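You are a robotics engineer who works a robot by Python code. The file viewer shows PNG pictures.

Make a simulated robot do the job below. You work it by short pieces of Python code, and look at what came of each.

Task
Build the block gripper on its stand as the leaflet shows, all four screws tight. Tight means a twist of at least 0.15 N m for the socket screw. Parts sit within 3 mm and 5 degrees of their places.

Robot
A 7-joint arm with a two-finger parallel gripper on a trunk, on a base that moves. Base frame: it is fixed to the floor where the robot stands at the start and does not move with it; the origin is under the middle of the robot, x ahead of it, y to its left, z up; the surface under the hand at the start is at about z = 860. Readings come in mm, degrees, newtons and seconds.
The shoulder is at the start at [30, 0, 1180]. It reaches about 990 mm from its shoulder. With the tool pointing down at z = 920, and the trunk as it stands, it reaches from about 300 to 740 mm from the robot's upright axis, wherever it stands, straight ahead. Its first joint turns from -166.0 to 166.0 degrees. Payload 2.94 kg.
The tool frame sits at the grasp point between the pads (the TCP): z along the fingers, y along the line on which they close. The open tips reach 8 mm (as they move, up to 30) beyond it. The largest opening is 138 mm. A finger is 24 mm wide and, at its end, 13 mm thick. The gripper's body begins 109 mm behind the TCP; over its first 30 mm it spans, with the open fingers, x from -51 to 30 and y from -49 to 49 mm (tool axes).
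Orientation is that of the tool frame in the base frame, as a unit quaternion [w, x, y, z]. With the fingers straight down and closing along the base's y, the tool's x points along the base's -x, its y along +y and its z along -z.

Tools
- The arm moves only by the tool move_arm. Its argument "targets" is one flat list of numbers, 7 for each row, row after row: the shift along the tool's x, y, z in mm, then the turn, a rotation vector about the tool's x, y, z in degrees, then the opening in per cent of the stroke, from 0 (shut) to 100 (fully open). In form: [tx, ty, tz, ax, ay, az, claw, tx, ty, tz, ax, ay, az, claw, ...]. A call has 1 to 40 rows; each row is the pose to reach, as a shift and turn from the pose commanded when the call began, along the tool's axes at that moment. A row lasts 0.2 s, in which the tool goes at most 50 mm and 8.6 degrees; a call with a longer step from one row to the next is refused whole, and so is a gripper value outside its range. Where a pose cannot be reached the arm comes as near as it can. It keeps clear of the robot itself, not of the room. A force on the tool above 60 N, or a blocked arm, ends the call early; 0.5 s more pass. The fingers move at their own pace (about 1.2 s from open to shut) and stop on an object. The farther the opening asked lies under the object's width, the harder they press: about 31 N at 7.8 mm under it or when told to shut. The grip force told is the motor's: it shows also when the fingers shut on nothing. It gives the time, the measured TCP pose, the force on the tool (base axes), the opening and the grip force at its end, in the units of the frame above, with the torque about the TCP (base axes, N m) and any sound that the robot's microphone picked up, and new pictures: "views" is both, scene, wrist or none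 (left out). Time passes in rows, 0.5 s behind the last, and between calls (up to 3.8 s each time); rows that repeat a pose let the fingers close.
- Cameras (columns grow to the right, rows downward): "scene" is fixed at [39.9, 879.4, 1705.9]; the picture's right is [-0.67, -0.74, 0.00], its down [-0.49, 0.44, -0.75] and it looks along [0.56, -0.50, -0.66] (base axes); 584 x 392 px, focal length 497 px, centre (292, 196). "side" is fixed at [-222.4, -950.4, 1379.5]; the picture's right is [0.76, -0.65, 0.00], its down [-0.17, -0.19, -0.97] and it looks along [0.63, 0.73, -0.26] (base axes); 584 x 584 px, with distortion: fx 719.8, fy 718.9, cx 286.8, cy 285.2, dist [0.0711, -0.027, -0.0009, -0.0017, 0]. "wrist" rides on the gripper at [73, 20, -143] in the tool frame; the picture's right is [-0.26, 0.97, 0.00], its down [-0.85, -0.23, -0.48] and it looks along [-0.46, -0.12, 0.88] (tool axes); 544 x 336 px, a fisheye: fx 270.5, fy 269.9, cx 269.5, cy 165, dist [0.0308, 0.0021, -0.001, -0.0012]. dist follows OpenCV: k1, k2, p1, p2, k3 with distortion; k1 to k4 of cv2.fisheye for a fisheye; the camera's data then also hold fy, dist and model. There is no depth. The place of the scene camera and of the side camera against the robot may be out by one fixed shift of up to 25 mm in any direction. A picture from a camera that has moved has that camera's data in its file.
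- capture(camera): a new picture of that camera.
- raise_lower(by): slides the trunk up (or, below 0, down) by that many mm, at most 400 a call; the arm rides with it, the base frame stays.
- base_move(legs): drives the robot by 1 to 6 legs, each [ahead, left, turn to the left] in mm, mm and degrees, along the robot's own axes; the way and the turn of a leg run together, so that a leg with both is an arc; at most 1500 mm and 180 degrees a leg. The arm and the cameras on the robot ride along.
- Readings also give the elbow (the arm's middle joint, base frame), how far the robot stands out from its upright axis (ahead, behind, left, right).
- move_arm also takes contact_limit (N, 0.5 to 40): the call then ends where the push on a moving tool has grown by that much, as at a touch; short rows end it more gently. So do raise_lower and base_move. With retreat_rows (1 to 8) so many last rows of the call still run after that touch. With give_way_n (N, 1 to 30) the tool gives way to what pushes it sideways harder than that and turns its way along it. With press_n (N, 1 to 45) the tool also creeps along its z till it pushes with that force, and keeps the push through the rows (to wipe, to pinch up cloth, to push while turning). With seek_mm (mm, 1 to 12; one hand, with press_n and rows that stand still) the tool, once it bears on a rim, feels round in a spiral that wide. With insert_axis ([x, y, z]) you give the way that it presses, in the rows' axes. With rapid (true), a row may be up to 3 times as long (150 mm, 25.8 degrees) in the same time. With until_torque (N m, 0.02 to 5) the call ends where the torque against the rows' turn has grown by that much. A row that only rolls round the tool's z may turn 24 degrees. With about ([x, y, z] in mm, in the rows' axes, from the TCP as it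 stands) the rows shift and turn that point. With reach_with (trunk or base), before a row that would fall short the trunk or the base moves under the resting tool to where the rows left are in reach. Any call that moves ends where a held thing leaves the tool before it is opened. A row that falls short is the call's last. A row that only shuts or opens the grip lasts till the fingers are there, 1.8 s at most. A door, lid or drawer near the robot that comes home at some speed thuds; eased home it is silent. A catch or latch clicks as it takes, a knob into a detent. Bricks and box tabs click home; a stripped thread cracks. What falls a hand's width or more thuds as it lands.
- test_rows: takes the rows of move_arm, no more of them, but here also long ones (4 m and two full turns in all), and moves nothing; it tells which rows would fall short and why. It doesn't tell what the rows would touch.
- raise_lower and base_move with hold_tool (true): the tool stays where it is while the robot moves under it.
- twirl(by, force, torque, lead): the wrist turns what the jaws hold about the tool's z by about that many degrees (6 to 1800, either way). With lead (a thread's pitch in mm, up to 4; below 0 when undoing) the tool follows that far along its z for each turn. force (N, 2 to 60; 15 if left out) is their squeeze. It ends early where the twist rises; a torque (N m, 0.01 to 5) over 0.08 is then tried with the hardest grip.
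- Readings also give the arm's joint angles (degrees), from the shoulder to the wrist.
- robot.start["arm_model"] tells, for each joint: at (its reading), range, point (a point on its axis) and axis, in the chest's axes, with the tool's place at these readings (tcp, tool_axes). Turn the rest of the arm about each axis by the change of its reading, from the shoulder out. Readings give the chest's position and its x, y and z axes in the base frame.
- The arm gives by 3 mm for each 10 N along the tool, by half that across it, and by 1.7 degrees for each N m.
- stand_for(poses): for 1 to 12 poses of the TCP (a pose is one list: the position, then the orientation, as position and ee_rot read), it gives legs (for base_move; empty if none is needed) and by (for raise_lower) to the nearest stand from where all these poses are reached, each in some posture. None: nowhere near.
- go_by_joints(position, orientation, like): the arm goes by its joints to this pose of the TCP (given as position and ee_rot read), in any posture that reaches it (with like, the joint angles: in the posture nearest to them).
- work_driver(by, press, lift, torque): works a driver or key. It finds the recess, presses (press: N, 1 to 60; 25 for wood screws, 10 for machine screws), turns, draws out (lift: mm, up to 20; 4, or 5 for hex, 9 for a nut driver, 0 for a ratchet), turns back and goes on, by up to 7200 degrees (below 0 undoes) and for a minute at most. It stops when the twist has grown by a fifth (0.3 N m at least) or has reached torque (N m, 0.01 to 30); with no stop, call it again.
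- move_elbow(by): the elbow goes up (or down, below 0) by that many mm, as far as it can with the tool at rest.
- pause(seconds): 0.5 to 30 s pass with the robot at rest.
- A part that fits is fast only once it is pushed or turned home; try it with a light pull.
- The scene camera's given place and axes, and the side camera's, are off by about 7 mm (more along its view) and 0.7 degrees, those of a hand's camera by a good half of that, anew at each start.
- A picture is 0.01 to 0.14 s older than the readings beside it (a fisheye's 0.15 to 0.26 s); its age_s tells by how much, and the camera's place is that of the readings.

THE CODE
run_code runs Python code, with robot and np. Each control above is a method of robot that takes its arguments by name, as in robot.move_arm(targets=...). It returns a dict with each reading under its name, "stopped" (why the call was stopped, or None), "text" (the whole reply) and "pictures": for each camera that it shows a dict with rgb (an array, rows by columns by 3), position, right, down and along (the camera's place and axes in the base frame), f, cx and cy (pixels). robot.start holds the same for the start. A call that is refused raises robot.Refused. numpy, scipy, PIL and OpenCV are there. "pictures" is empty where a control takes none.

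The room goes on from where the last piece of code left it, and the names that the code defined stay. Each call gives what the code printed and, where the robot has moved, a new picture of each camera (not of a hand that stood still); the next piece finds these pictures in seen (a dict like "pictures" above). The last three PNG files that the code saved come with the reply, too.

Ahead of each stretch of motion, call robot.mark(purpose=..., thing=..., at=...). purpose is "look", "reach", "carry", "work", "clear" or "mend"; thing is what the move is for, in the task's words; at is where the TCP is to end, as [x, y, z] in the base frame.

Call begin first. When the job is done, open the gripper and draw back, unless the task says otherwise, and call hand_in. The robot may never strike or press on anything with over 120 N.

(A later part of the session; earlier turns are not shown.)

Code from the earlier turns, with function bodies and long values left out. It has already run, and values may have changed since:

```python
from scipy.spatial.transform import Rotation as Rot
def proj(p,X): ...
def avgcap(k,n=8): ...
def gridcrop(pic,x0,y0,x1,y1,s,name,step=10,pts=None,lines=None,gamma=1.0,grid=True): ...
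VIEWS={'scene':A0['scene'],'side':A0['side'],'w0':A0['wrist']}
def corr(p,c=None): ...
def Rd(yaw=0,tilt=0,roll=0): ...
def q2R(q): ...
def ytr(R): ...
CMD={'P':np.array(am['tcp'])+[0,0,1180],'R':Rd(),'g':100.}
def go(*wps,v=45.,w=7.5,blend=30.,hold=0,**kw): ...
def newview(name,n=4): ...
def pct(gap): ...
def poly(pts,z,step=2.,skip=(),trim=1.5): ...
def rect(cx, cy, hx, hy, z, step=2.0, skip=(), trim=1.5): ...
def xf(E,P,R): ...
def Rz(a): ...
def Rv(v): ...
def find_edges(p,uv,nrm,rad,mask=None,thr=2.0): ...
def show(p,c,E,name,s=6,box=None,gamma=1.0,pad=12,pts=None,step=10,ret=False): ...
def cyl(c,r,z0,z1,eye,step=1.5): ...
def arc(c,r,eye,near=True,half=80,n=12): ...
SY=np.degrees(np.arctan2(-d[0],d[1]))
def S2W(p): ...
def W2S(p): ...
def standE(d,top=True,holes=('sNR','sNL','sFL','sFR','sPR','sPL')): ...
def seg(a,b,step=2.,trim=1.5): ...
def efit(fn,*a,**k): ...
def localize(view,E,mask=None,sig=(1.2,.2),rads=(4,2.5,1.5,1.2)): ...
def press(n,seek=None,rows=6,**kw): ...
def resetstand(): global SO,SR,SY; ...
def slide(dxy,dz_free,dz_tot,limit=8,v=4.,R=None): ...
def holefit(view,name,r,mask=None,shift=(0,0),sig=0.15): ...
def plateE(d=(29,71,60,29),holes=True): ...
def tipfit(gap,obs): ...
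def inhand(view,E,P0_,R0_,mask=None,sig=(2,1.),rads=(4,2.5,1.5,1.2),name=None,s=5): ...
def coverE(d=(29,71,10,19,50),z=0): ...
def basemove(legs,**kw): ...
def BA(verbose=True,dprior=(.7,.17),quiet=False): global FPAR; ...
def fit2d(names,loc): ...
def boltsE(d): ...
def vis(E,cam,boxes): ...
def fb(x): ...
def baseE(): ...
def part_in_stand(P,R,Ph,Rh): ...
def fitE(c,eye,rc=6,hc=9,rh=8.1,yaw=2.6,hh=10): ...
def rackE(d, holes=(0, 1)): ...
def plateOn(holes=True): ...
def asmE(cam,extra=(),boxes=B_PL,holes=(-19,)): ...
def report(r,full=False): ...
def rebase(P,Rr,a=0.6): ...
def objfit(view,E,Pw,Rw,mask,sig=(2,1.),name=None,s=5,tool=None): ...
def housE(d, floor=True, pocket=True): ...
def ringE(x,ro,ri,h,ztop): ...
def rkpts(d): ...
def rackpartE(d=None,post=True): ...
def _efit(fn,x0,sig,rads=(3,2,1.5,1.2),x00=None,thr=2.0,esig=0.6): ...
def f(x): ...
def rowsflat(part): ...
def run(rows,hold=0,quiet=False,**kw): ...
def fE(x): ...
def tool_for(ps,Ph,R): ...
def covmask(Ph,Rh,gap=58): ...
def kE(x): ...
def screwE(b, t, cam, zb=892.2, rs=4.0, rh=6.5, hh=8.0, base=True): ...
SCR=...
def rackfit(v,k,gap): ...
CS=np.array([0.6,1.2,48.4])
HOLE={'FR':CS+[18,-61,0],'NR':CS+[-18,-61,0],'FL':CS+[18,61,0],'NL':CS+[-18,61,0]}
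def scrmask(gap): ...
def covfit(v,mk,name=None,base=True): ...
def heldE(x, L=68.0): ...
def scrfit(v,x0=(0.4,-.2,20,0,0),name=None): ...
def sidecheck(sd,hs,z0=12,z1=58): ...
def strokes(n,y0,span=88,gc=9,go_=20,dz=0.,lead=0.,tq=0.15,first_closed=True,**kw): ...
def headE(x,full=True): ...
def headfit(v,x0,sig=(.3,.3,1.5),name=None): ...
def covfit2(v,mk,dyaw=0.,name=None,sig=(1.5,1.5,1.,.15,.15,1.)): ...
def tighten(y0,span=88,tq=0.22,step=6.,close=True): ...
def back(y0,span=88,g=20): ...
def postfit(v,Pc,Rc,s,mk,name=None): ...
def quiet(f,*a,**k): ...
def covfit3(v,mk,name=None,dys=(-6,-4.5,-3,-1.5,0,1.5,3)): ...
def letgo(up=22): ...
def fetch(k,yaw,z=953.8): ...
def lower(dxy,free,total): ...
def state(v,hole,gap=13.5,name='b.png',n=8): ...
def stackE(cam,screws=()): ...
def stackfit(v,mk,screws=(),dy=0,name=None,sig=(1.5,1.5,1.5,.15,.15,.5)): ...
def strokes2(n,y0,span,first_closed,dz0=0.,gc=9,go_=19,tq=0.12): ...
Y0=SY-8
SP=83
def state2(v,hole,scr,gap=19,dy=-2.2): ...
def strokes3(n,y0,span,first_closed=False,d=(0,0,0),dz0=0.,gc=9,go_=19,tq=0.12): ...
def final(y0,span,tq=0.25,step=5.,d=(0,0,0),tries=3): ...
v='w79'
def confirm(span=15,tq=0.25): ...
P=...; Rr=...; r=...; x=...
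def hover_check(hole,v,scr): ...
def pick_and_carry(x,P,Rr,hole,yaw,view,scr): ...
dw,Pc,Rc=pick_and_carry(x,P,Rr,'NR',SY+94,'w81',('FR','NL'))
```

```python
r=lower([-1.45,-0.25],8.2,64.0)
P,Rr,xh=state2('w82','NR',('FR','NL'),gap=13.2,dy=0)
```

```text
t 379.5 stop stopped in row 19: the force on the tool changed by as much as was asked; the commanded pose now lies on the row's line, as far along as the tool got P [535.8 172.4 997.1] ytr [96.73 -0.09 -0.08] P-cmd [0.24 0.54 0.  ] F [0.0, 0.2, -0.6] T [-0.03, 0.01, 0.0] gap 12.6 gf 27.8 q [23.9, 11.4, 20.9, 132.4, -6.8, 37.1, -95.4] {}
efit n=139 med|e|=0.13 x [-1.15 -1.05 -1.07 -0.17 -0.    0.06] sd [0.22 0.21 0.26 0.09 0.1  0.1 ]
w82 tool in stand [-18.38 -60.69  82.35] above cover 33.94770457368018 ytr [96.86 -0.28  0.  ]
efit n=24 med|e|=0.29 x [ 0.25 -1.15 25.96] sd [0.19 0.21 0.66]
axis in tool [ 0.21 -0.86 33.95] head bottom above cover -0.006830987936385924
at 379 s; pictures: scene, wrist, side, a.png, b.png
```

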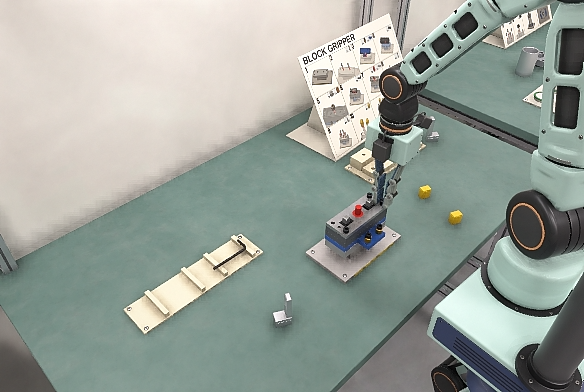

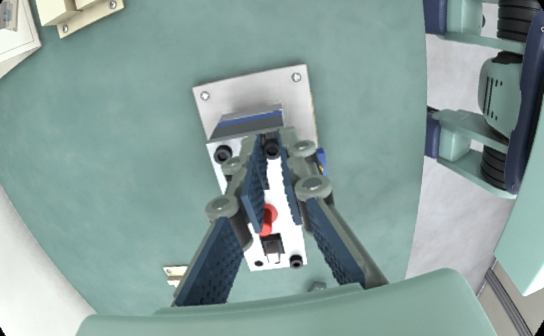

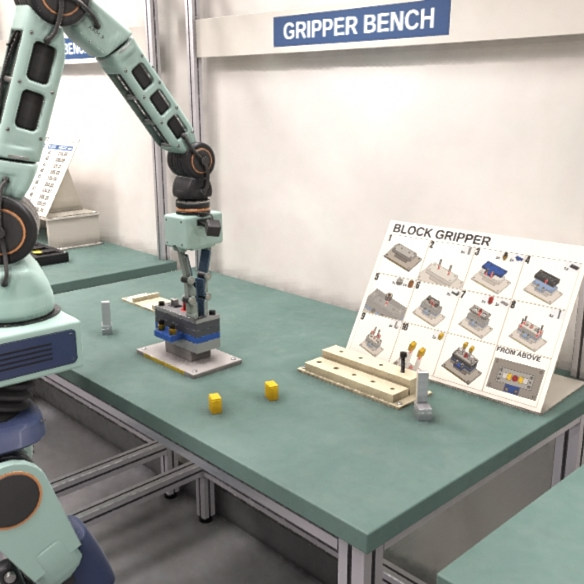

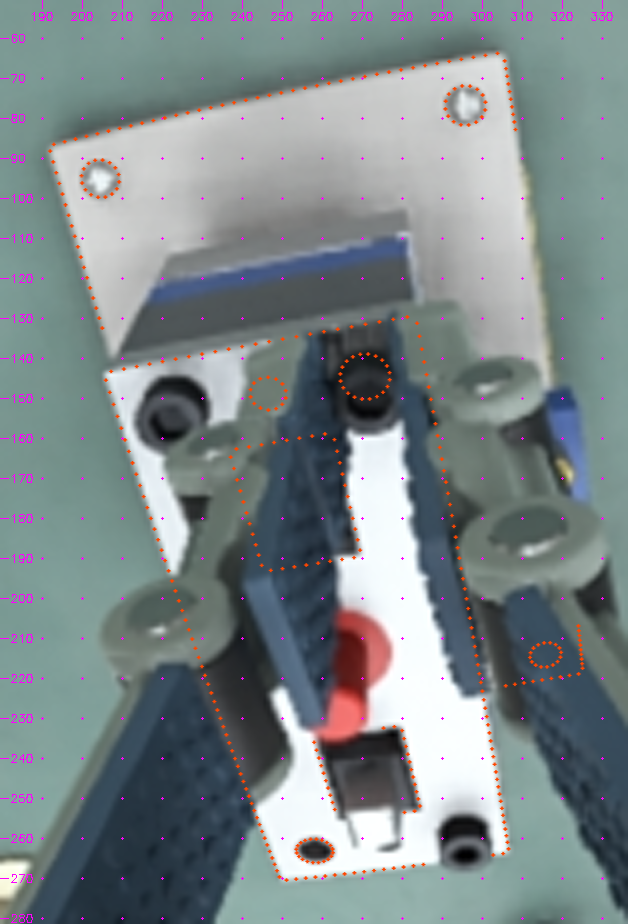

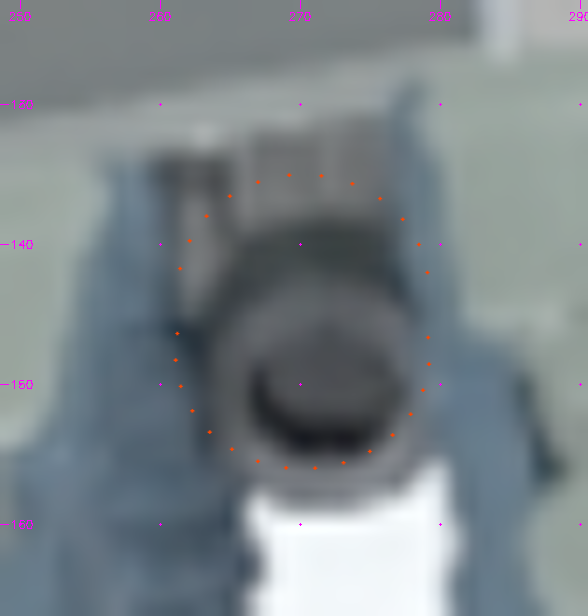

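```python
Y0=SY+94; SP=83
robot.mark(purpose='work',thing='socket screw',at=list(CMD['P']))
r=strokes3(4,Y0,SP,first_closed=True,d=(0.2,0,-0.2),dz0=0.6)
if r['stopped'] is None: r=strokes3(4,Y0,SP)
def state3(v,hole,scr,gap,dy,z0):
    newview(v,8); P,R=stackfit(v,scrmask(gap),scr,dy=dy,name='a.png',sig=(1.5,1.5,1.5,.15,.15,1.5))
    ax=R.T@(S2W(HOLE[hole]+[-0.1,-1.2,0])-P); xh=headfit(v,[ax[0],ax[1],z0],sig=(.2,.6,2.5),name='b.png'); print('axis in tool',ax,'head bottom above cover',ax[2]-xh[2]-8); return P,R,xh
P,Rr,xh=state3('w83','NR',('FR','NL'),19,-1.8,22.5)
```

```text
t 390.5 stop None P [537.8 172.4 996.5] ytr [96.97 -0.18 -0.31] P-cmd [ 2.04  0.54 -0.4 ] F [0.2, -0.4, 1.1] T [-0.01, -0.04, -0.01] gap 18.4 gf 0.0 q [20.5, 11.3, 17.5, 132.3, -5.9, 36.7, -96.3] {}
t 401.7 stop None P [536.9 173.3 994.5] ytr [96.97 -0.09 -0.08] P-cmd [ 1.14  1.44 -2.4 ] F [-0.4, 0.2, -0.5] T [-0.02, 0.02, 0.01] gap 18.4 gf 0.0 q [20.9, 11.6, 17.9, 132.2, -6.2, 36.8, -96.0] {}
efit n=186 med|e|=0.18 x [-0.38 -0.47 -0.12 -0.13 -0.06 -3.12] sd [0.2  0.22 0.22 0.1  0.1  0.09]
w83 tool in stand [-17.02 -60.31  81.14] above cover 32.743566458855845 ytr [92.05 -0.35 -0.01]
efit n=27 med|e|=0.15 x [ 0.44  1.22 21.39] sd [0.19 0.15 0.51]
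axis in tool [ 0.5   0.47 32.75] head bottom above cover 3.3526935998702925
at 402 s; pictures: scene, wrist, side, a.png, b.png
```

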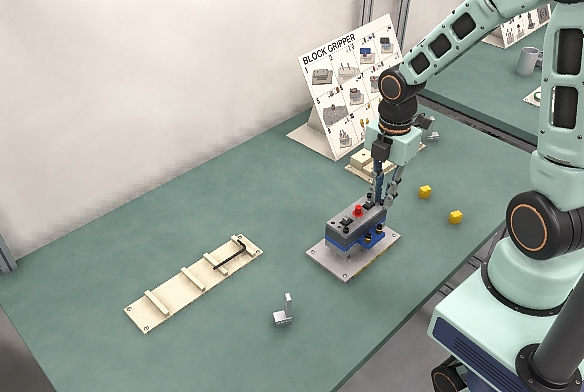

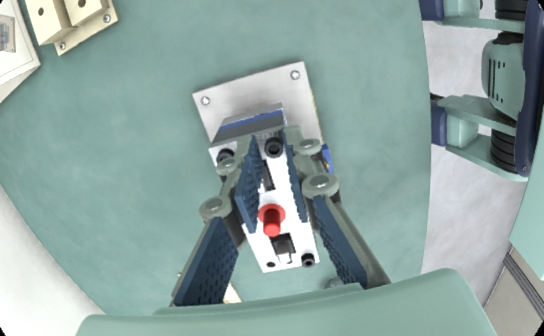

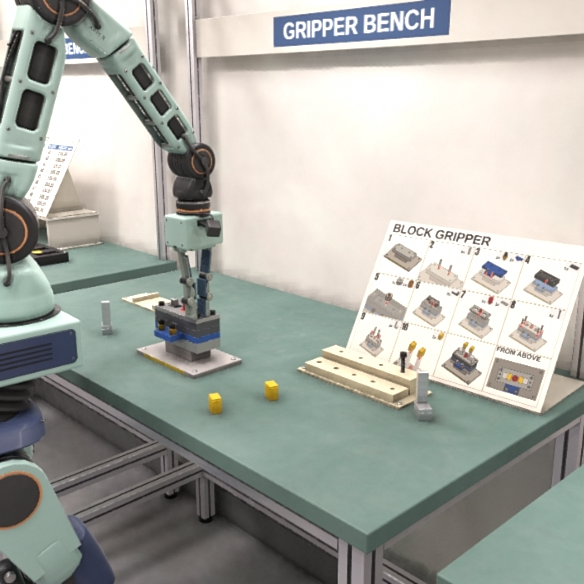

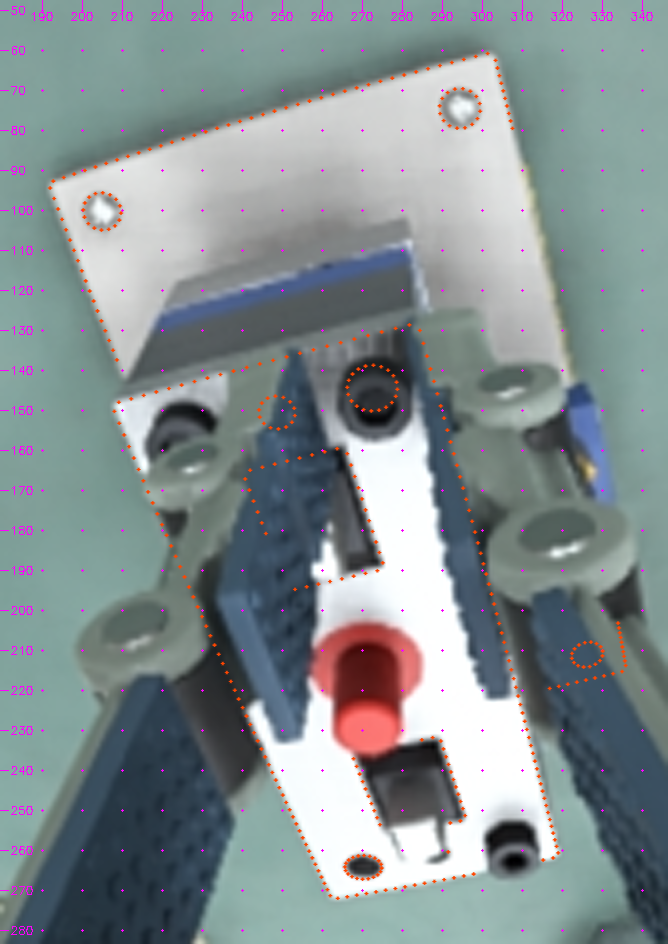

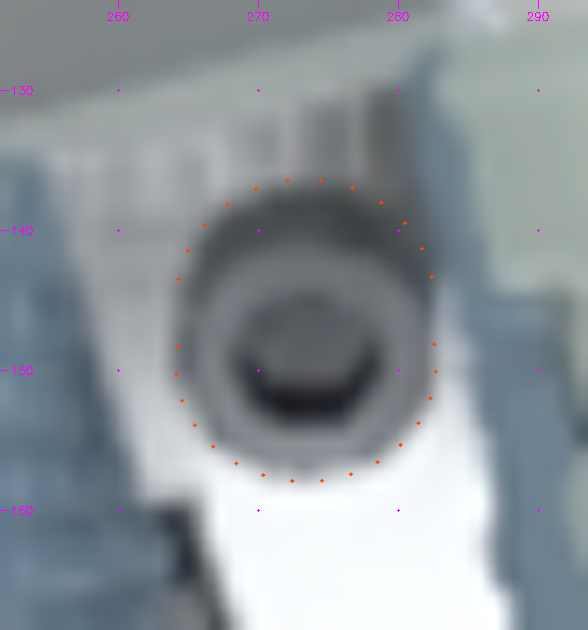

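```python
r=strokes3(4,Y0,SP,d=(-0.6,0,0.5))
if r['stopped'] is None: r=strokes3(4,Y0,SP)
if r['stopped'] is None: r=strokes3(3,Y0,SP)
if r['stopped'] is None:
    P,Rr,xh=state3('w84','NR',('FR','NL'),19,-3.5,25)
    r=final(Y0,SP,d=(0,0,float(np.clip(24.8-xh[2],-1.2,0))),tries=3)
v='w85'; newview(v,8); gridcrop(VIEWS[v],240,120,305,175,12,'c.png',grid=True,gamma=.55)
```

```text
t 413.6 stop None P [536.1 173.6 998. ] ytr [96.81 -0.17 -0.15] P-cmd [0.94 1.74 0.6 ] F [0.0, -0.3, -0.9] T [-0.05, 0.02, 0.02] gap 18.4 gf 0.1 q [21.6, 11.2, 18.7, 132.2, -6.4, 37.2, -95.6] {}
t 425.1 stop None P [536.2 173.5 997.8] ytr [96.97 -0.09 -0.08] P-cmd [1.04 1.64 0.4 ] F [0.0, 0.6, 0.4] T [-0.04, -0.02, -0.05] gap 18.4 gf 0.0 q [23.0, 11.2, 20.0, 132.2, -6.4, 37.4, -95.9] {}
t 433.8 stop None P [535.9 172.7 997.3] ytr [97.13  0.08 -0.09] P-cmd [ 0.74  0.84 -0.1 ] F [0.7, -0.1, 1.1] T [0.0, 0.0, 0.02] gap 18.4 gf 0.0 q [21.0, 11.1, 17.7, 132.2, -5.6, 37.2, -96.8] {}
efit n=174 med|e|=0.17 x [-0.93 -1.62 -0.36 -0.16 -0.01  1.28] sd [0.2  0.22 0.22 0.1  0.1  0.1 ]
w84 tool in stand [-17.93 -60.47  82.83] above cover 34.431767255765386 ytr [94.96 -0.22 -0.06]
efit n=28 med|e|=0.13 x [ 0.38  0.4  25.66] sd [0.19 0.14 0.53]
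axis in tool [ 0.41 -0.37 34.43] head bottom above cover 0.769407392816035
t 434.8 stop None P [536.3 173.3 996.1] ytr [96.65 -0.09 -0.08] P-cmd [ 1.14  1.44 -0.44] F [-2.7, 0.7, 1.1] T [0.01, 0.03, 0.01] gap 12.7 gf 31.0 q [20.8, 11.3, 17.6, 132.3, -5.7, 37.1, -96.3] {}
t 438.4 stop stopped in row 14: the torque grew by the amount asked; the commanded pose is now the measured one P [536.5 171.2 996. ] ytr [31.47  0.24 -0.42] P-cmd [0. 0. 0.] F [0.8, -0.1, 0.5] T [0.0, -0.04, 0.06] gap 11.5 gf 31.1 q [11.4, 10.7, 7.6, 132.6, -2.8, 36.5, -33.9] {}
at 438 s; pictures: scene, wrist, side, a.png, b.png, c.png
```

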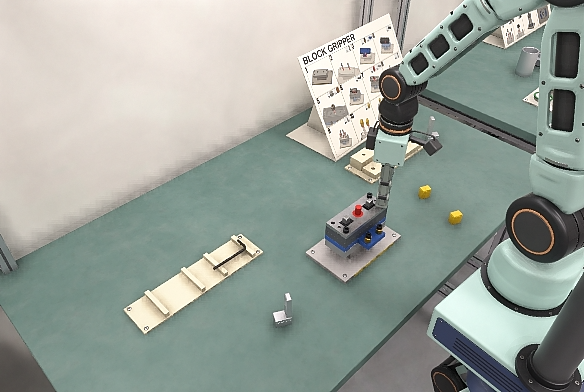

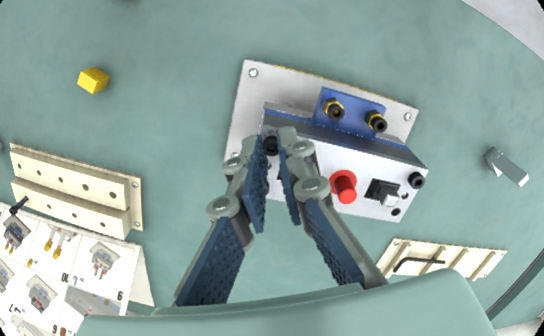

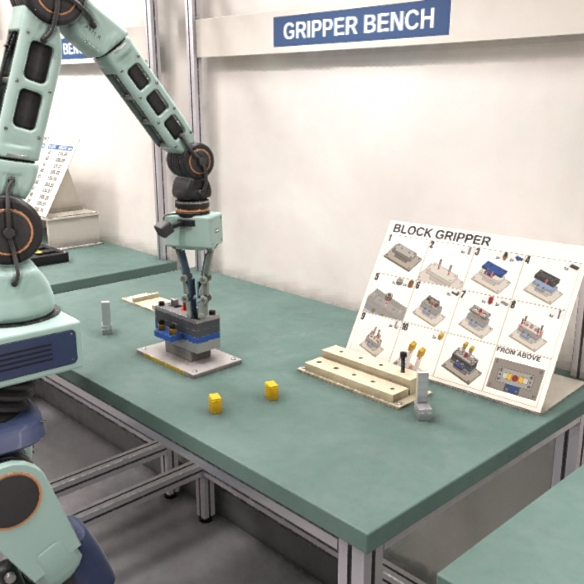

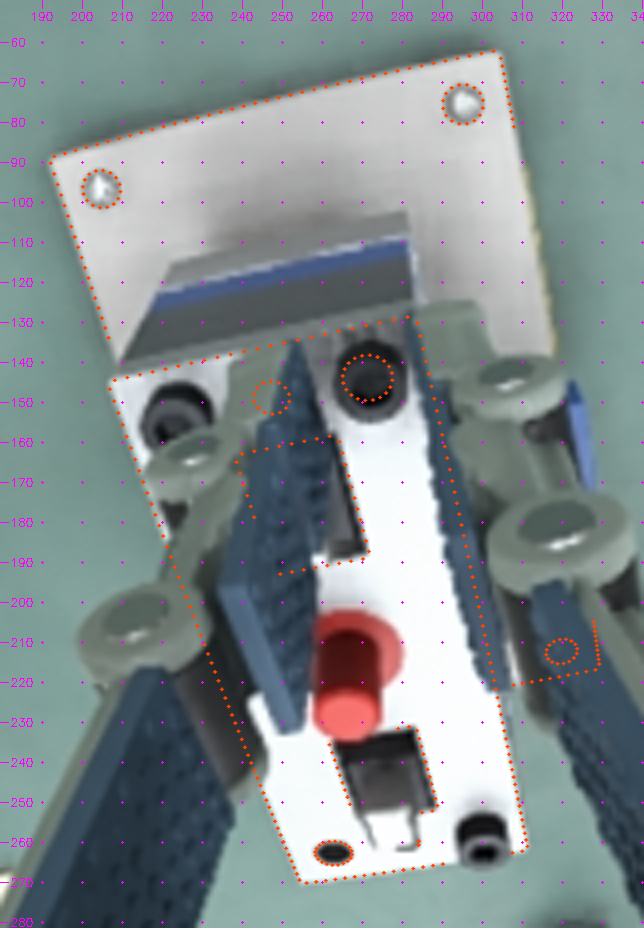

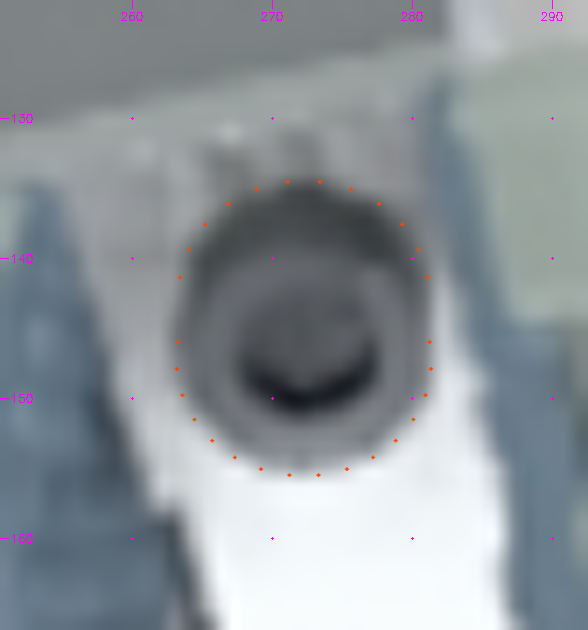

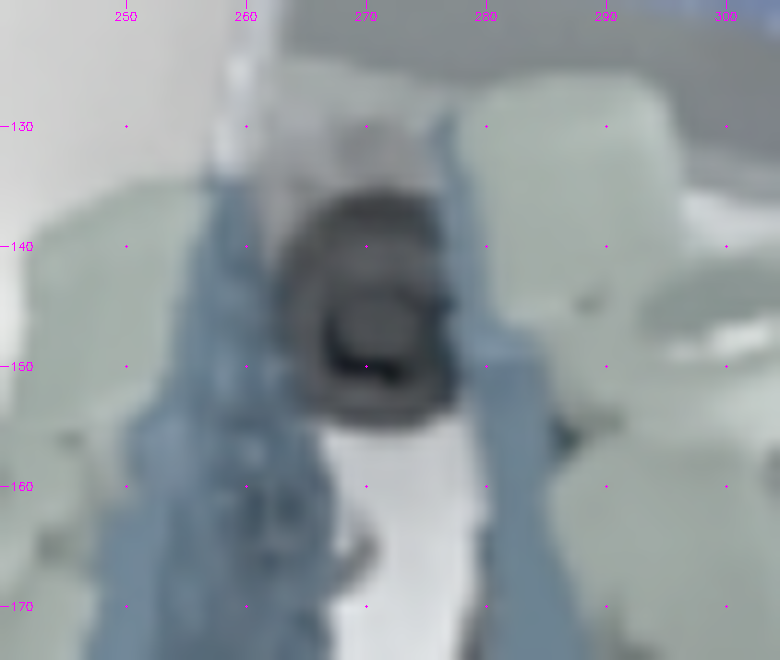

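```python
r=confirm()
if r['stopped'] is not None:
    letgo(24)
    S4=SCR[4].copy(); SCR[4]=S4+[-1.8,1.6,0]
    r=fetch(4,SY+45,952.8); SCR[4]=S4
    P,Rr,x=rackfit('w86',4,28)
```

```text
t 439.4 stop stopped in row 3: the torque grew by the amount asked; the commanded pose is now the measured one P [536.6 171.2 996. ] ytr [29.3   0.08 -0.61] P-cmd [0. 0. 0.] F [-0.1, -0.1, 0.3] T [-0.03, 0.0, 0.06] gap 12.3 gf 31.1 q [11.1, 10.7, 7.3, 132.5, -2.7, 36.5, -31.7] {}
turned 2.171283845627457
t 444.1 stop None P [ 755.3 -161.2  950.8] ytr [47.54  0.15  0.06] P-cmd [ 1.1  1.8 -2. ] F [0.6, -0.6, -0.2] T [0.03, 0.01, 0.0] gap 27.9 gf 0.0 q [34.3, 60.3, 3.8, 52.8, -3.5, 67.0, -79.3] {'mean force': [-0.19, -0.26, -0.19]}
efit n=363 med|e|=0.10 x [ 0.4  -1.87  0.66 -0.14  0.14 -0.04] sd [0.2  0.15 0.32 0.09 0.14 0.03]
w86 tool [ 755.6  -164.1   951.78] ytr [47.63 -0.14  0.15] in stand [ 185.46 -405.74   38.13] est-cmd [ 1.4  -1.1  -1.02]
efit n=53 med|e|=0.10 x [ 755.95 -165.22  932.02] sd [0.2  0.14 0.52]
head in tool [ 0.54 -1.06 19.76] world off [  0.35  -1.12 -19.77]
at 444 s; pictures: scene, wrist, side, a.png
```

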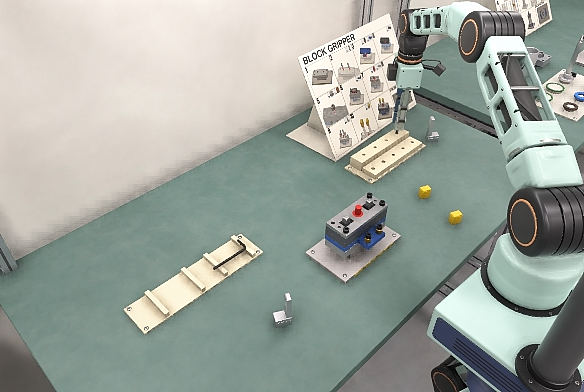

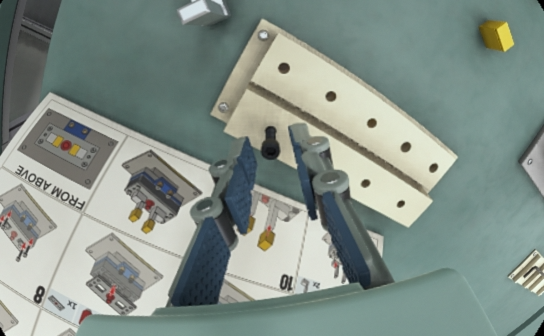

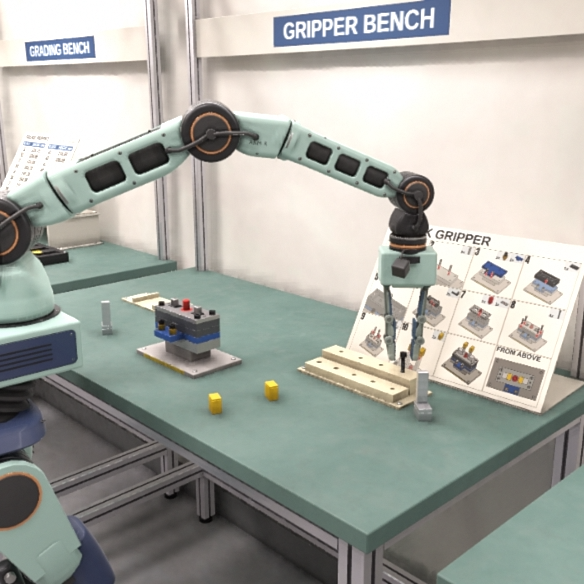

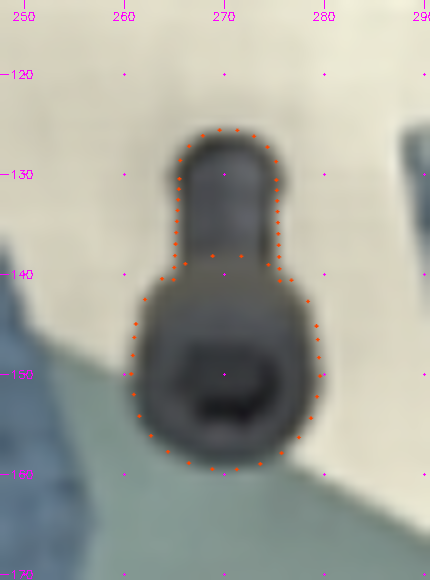

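```python
dw,Pc,Rc=pick_and_carry(x,P,Rr,'FL',SY+91,'w87',('FR','NL','NR'))
postfit('w87',Pc,Rc,1,None); postfit('w87',Pc,Rc,-1,None)
```

```text
t 446.3 stop None P [ 754.7 -163.7  952.1] ytr [47.54  0.15  0.06] P-cmd [ 0.26 -0.28 -1.73] F [0.6, -0.4, 1.0] T [-0.01, -0.01, -0.04] gap 12.6 gf 27.8 q [34.3, 60.4, 3.8, 52.5, -3.5, 67.2, -79.3] {'mean force': [0.04, -0.03, -0.01]}
t 448.3 stop None P [ 755.4 -161.9  989.4] ytr [47.54  0.1  -0.05] P-cmd [ 0.96  1.52 -1.43] F [-0.5, 0.0, -0.1] T [0.01, 0.01, 0.0] gap 12.6 gf 27.4 q [34.3, 57.9, 4.0, 50.9, -3.4, 71.3, -79.4] {}
t 452.2 stop None P [ 566.1  297.6 1060.2] ytr [93.65  0.32 -0.01] P-cmd [-1.25  1.96 -0.8 ] F [0.6, 0.2, -0.9] T [-0.01, 0.01, -0.01] gap 12.6 gf 27.4 q [7.7, 9.5, 24.5, 120.9, -4.7, 50.5, -74.9] {'mean force': [0.39, 0.15, -0.61]}
efit n=278 med|e|=0.17 x [-0.31  0.84  1.67 -0.22  0.16  0.07] sd [0.18 0.26 0.44 0.09 0.07 0.07]
w87 tool in stand [ 18.35  63.31 148.62] above cover 100.21688621487303 ytr [93.79  0.05  0.26]
efit n=191 med|e|=0.21 x [ 0.53 -0.47  1.89  0.    0.03  0.22] sd [0.17 0.06 0.49 0.15 0.15 0.1 ]
efit n=62 med|e|=0.17 x [ 0.09 -0.31 20.58  0.07 -0.14] sd [0.25 0.16 0.48 0.75 0.34]
hole in tool [  1.31  -0.83 100.47] by stack [  1.21  -0.68 100.21] head [ 0.09 -0.31 20.58] tip [ 0.17 -0.45 88.58] hole-tip world [  0.4   -1.1  -11.89] hole-head world [  0.23  -1.13 -79.89]
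side offsets (mm right) [(0, np.float64(-0.16)), (np.float64(14.0), np.float64(0.37)), (np.float64(22.2), np.float64(0.33)), (np.float64(30.4), np.float64(0.37)), (np.float64(38.599999999999994), np.float64(0.25)), (np.float64(46.8), np.float64(0.49)), (np.float64(55.0), np.float64(0.53))] right [ 0.76 -0.65 -0.  ]
efit n=32 med|e|=0.22 x [ 0.03 39.42 15.61] sd [0.16 0.21 0.2 ]
efit n=13 med|e|=0.13 x [  0.73 -38.78  15.6 ] sd [0.25 0.21 0.2 ]
at 452 s; pictures: scene, wrist, side, a.png, b.png, c.png
```

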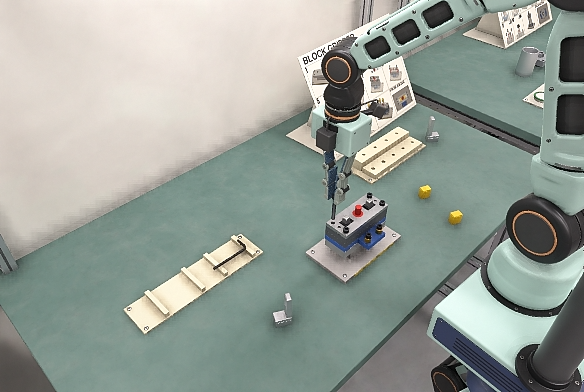

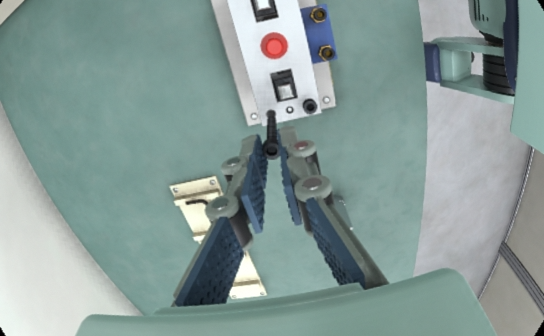

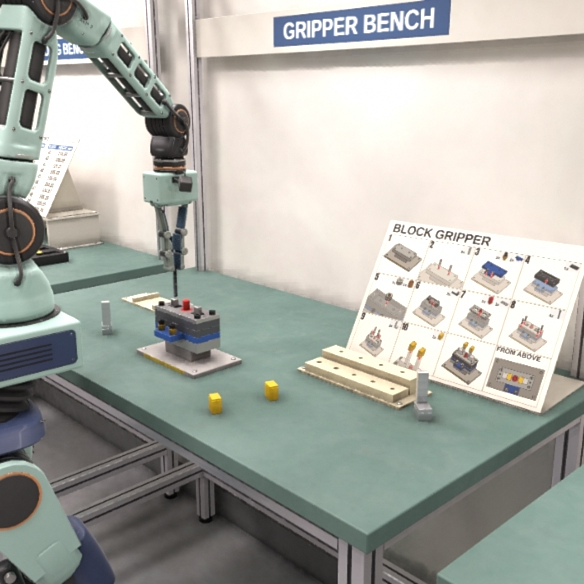

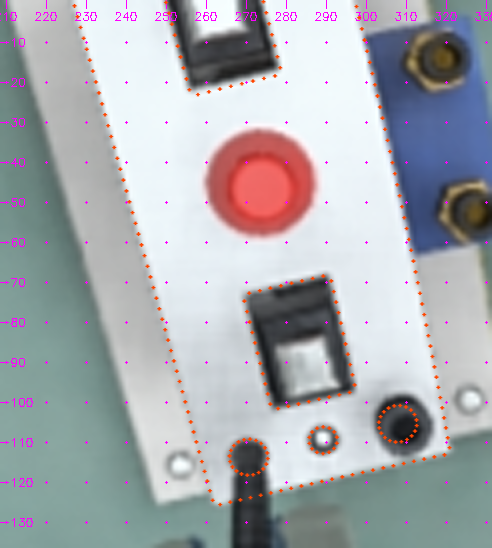

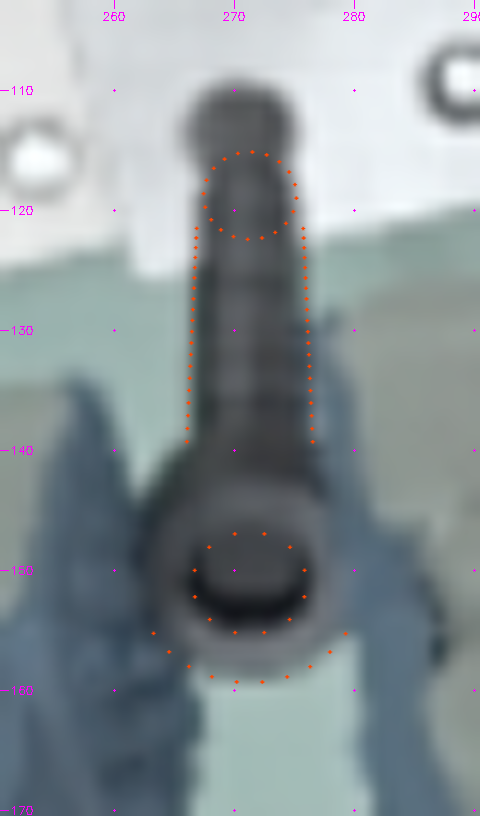

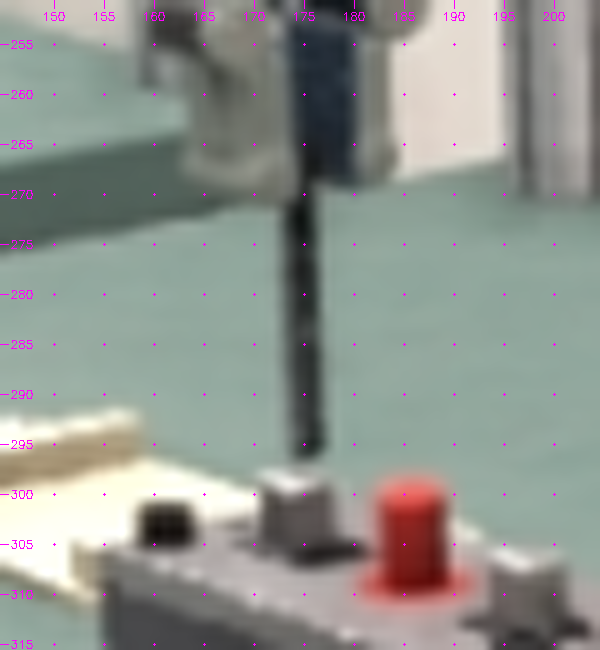

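```python
r=lower([0.3,-1.15],10.5,66.0)
P,Rr,xh=state3('w88','FL',('FR','NL','NR'),13.2,0,20.6)
```

```text
t 456.5 stop stopped in row 19: the force on the tool changed by as much as was asked; the commanded pose now lies on the row's line, as far along as the tool got P [566.9 295.7 994.3] ytr [93.65  0.25  0.07] P-cmd [-0.75  1.21  0.  ] F [-1.4, 1.6, 0.3] T [0.01, 0.03, 0.02] gap 12.6 gf 27.9 q [5.6, 17.1, 22.7, 124.8, -9.7, 39.8, -70.7] {}
efit n=187 med|e|=0.21 x [ 0.39 -0.07  0.62 -0.07  0.14  0.05] sd [0.12 0.18 0.3  0.11 0.06 0.08]
w88 tool in stand [18.   61.7  81.64] above cover 33.23767849823455 ytr [93.83  0.11  0.28]
efit n=25 med|e|=0.18 x [ 0.71 -0.18 18.71] sd [0.19 0.23 0.54]
axis in tool [ 0.77 -0.65 33.23] head bottom above cover 6.526364149226168
at 457 s; pictures: scene, wrist, side, a.png, b.png
```

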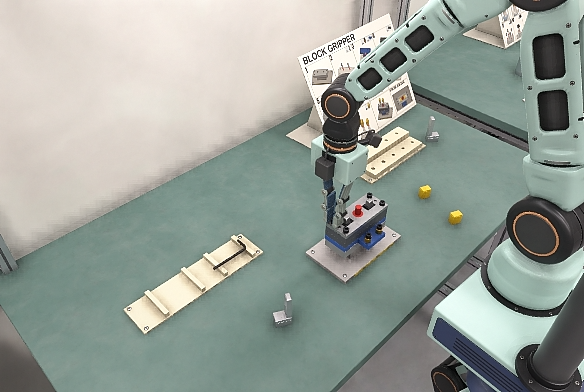

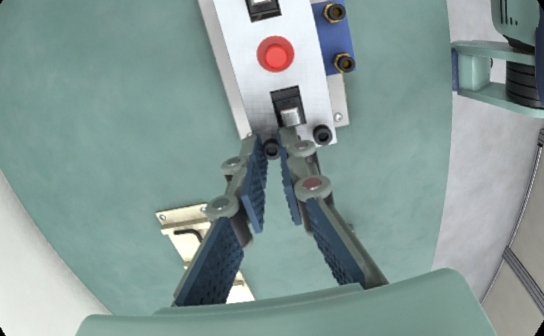

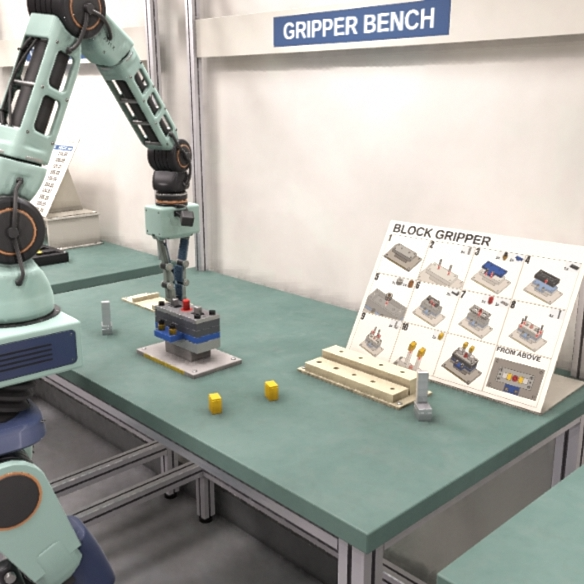

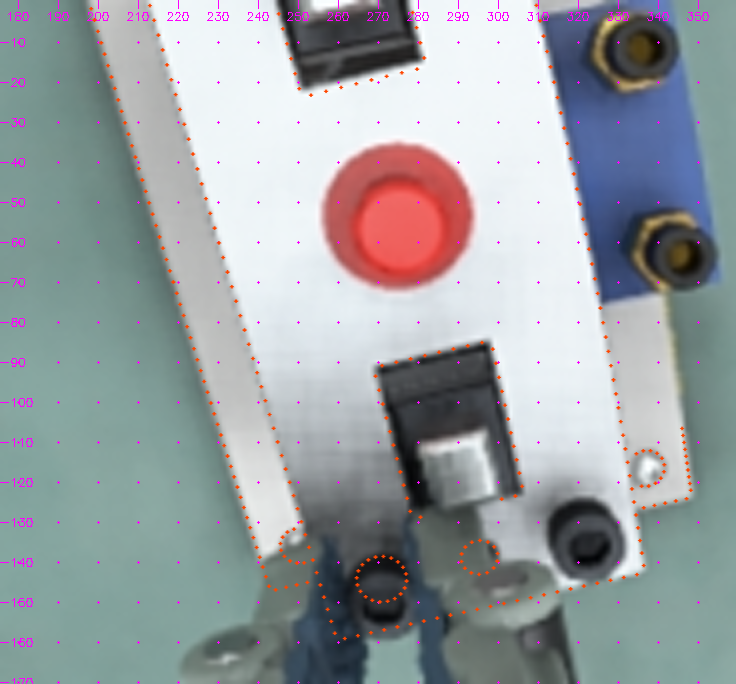

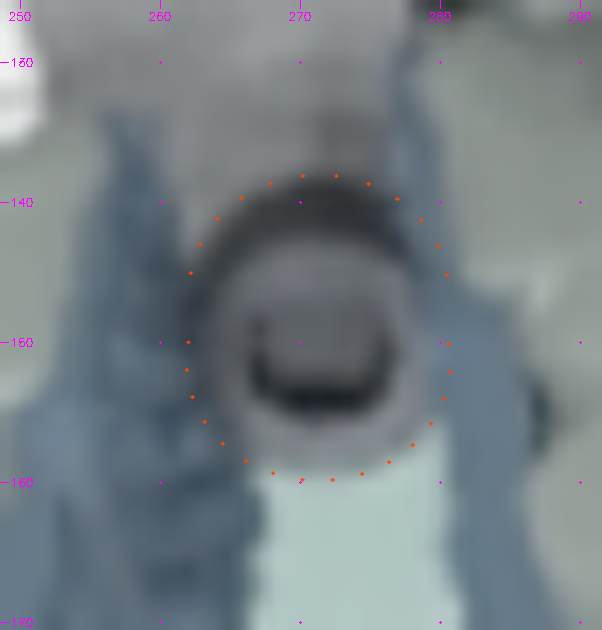

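```python
Y0=SY+91; SP=82
robot.mark(purpose='work',thing='socket screw',at=list(CMD['P']))
r=strokes3(4,Y0,SP,first_closed=True,d=(-0.1,0.2,0.4),dz0=1.0)
if r['stopped'] is None: r=strokes3(4,Y0,SP)
P,Rr,xh=state3('w89','FL',('FR','NL','NR'),19,-2.5,22.5)
```

```text
t 467.5 stop None P [568.2 296.4 995.2] ytr [93.89  0.17  0.16] P-cmd [0.65 1.71 0.5 ] F [0.2, -0.2, -1.0] T [-0.01, 0.01, 0.0] gap 18.4 gf 0.0 q [5.0, 17.1, 22.0, 124.6, -9.4, 39.9, -71.3] {}
t 479.4 stop None P [568.  296.3 994.9] ytr [93.89  0.4  -0.09] P-cmd [0.45 1.61 0.2 ] F [0.0, 0.0, -0.2] T [-0.03, -0.03, 0.01] gap 18.4 gf 0.1 q [4.7, 16.9, 21.5, 124.9, -9.1, 39.5, -71.6] {}
efit n=189 med|e|=0.22 x [-0.19 -0.46  1.11 -0.15  0.13  0.45] sd [0.12 0.19 0.31 0.11 0.06 0.08]
w89 tool in stand [18.94 60.45 82.  ] above cover 33.5970413673658 ytr [91.82  0.2   0.14]
efit n=28 med|e|=0.10 x [-0.47  0.88 20.99] sd [0.19 0.13 0.51]
axis in tool [-0.42  0.36 33.6 ] head bottom above cover 4.606693951178681
at 479 s; pictures: scene, wrist, side, a.png, b.png
```

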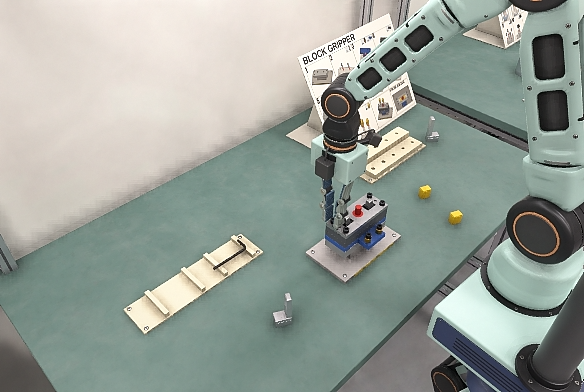

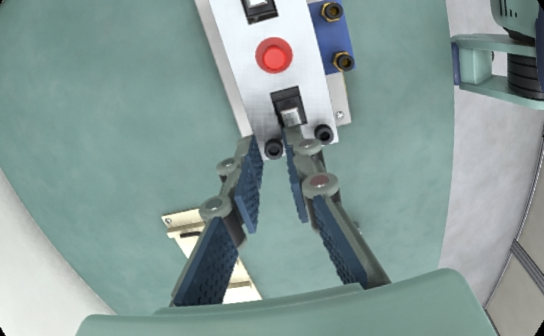

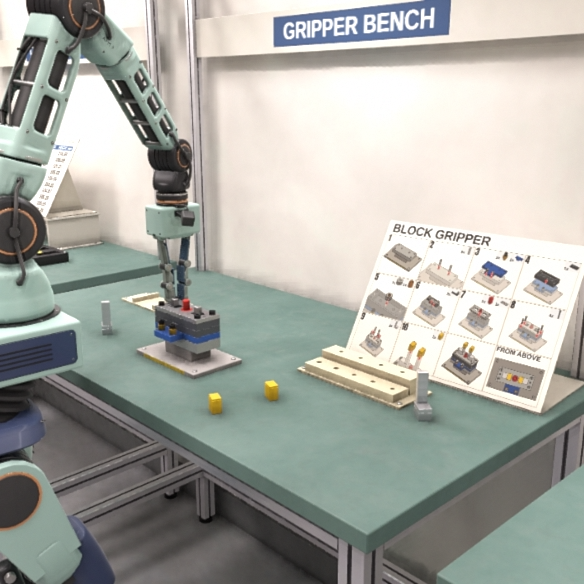

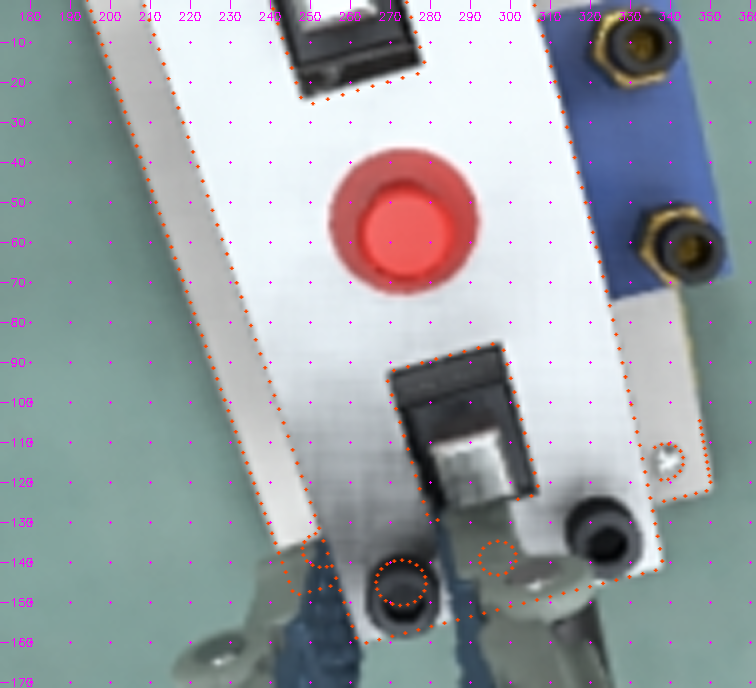

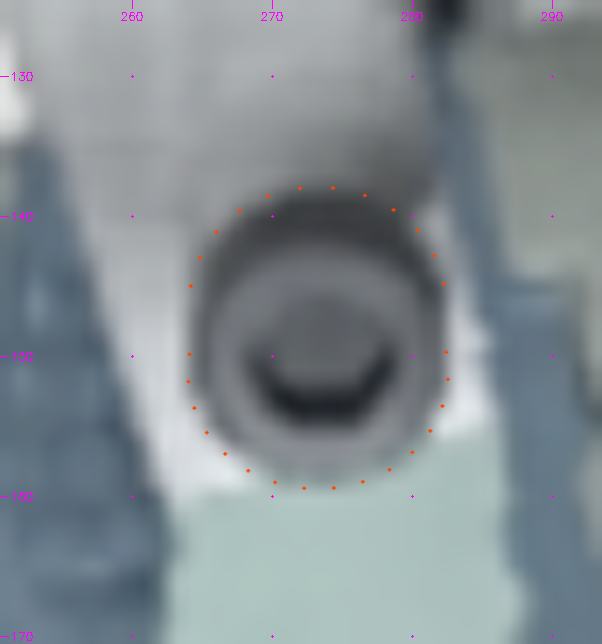

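```python
r=strokes3(4,Y0,SP,d=(-0.7,0.4,0.))
P,Rr,xh=state3('w90','FL',('FR','NL','NR'),19,-2.5,22.5)
gap1=W2S(P)[2]-CS[2]-xh[2]-8
if r['stopped'] is None and gap1<4.1:
    r=strokes3(4,Y0,SP)
    if r['stopped'] is None: r=strokes3(3,Y0,SP)
    if r['stopped'] is None:
        P,Rr,xh=state3('w91','FL',('FR','NL','NR'),19,-2.5,24)
        r=final(Y0,SP,d=(0,0,float(np.clip(33.0-(W2S(P)[2]-CS[2]),-1.2,0))),tries=3)
    v='w92'; newview(v,8); gridcrop(VIEWS[v],240,120,305,175,12,'c.png',grid=True,gamma=.55)
```

```text
t 491.1 stop None P [566.9 296.4 995. ] ytr [94.05  0.08 -0.08] P-cmd [0.05 1.31 0.3 ] F [0.2, 0.2, 0.1] T [-0.01, -0.01, -0.01] gap 18.4 gf 0.1 q [4.3, 16.9, 21.4, 124.9, -9.4, 39.6, -71.2] {}
efit n=186 med|e|=0.19 x [-0.61 -2.32  1.01 -0.17  0.08  0.23] sd [0.12 0.19 0.32 0.11 0.06 0.08]
w90 tool in stand [18.18 61.75 81.77] above cover 33.369139502145096 ytr [91.83  0.01  0.11]
efit n=28 med|e|=0.14 x [ 0.71  0.21 22.07] sd [0.19 0.14 0.52]
axis in tool [ 0.75 -0.39 33.37] head bottom above cover 3.2940030381298193
t 503.2 stop None P [567.  296.  994.6] ytr [93.81  0.08 -0.08] P-cmd [ 0.15  0.91 -0.1 ] F [0.9, 0.6, 0.8] T [-0.01, -0.03, 0.01] gap 18.2 gf 0.0 q [4.2, 16.9, 21.2, 125.0, -9.3, 39.5, -71.1] {}
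t 511.9 stop None P [567.6 295.  994.9] ytr [93.89  0.17  0.16] P-cmd [ 0.75 -0.09  0.2 ] F [-0.2, 0.1, 1.1] T [0.02, 0.01, 0.0] gap 18.2 gf 0.1 q [4.4, 17.1, 21.2, 124.6, -9.1, 40.0, -71.6] {}
efit n=194 med|e|=0.20 x [ 0.02 -0.72  0.17 -0.13  0.14 -2.9 ] sd [0.11 0.18 0.31 0.1  0.06 0.08]
w91 tool in stand [18.45 62.06 81.92] above cover 33.51838660407996 ytr [88.56  0.08  0.35]
efit n=28 med|e|=0.10 x [ 1.07  0.22 24.23] sd [0.19 0.14 0.52]
axis in tool [ 1.1  -0.33 33.52] head bottom above cover 1.2898399717728282
t 512.8 stop None P [565.9 295.9 995.2] ytr [93.97  0.17  0.16] P-cmd [-0.95  0.81  1.02] F [-0.3, 0.5, 0.9] T [-0.01, -0.02, 0.05] gap 12.8 gf 30.8 q [4.3, 17.0, 21.2, 124.7, -9.1, 39.8, -71.5] {}
t 517.0 stop stopped in row 15: the torque grew by the amount asked; the commanded pose is now the measured one P [567.6 296.2 995.5] ytr [28.71  0.42 -0.22] P-cmd [0. 0. 0.] F [1.5, -0.6, 0.3] T [0.02, -0.02, 0.07] gap 11.8 gf 30.4 q [-7.2, 15.9, 8.6, 125.1, -3.8, 38.9, -10.9] {}
at 517 s; pictures: scene, wrist, side, a.png, b.png, c.png
```

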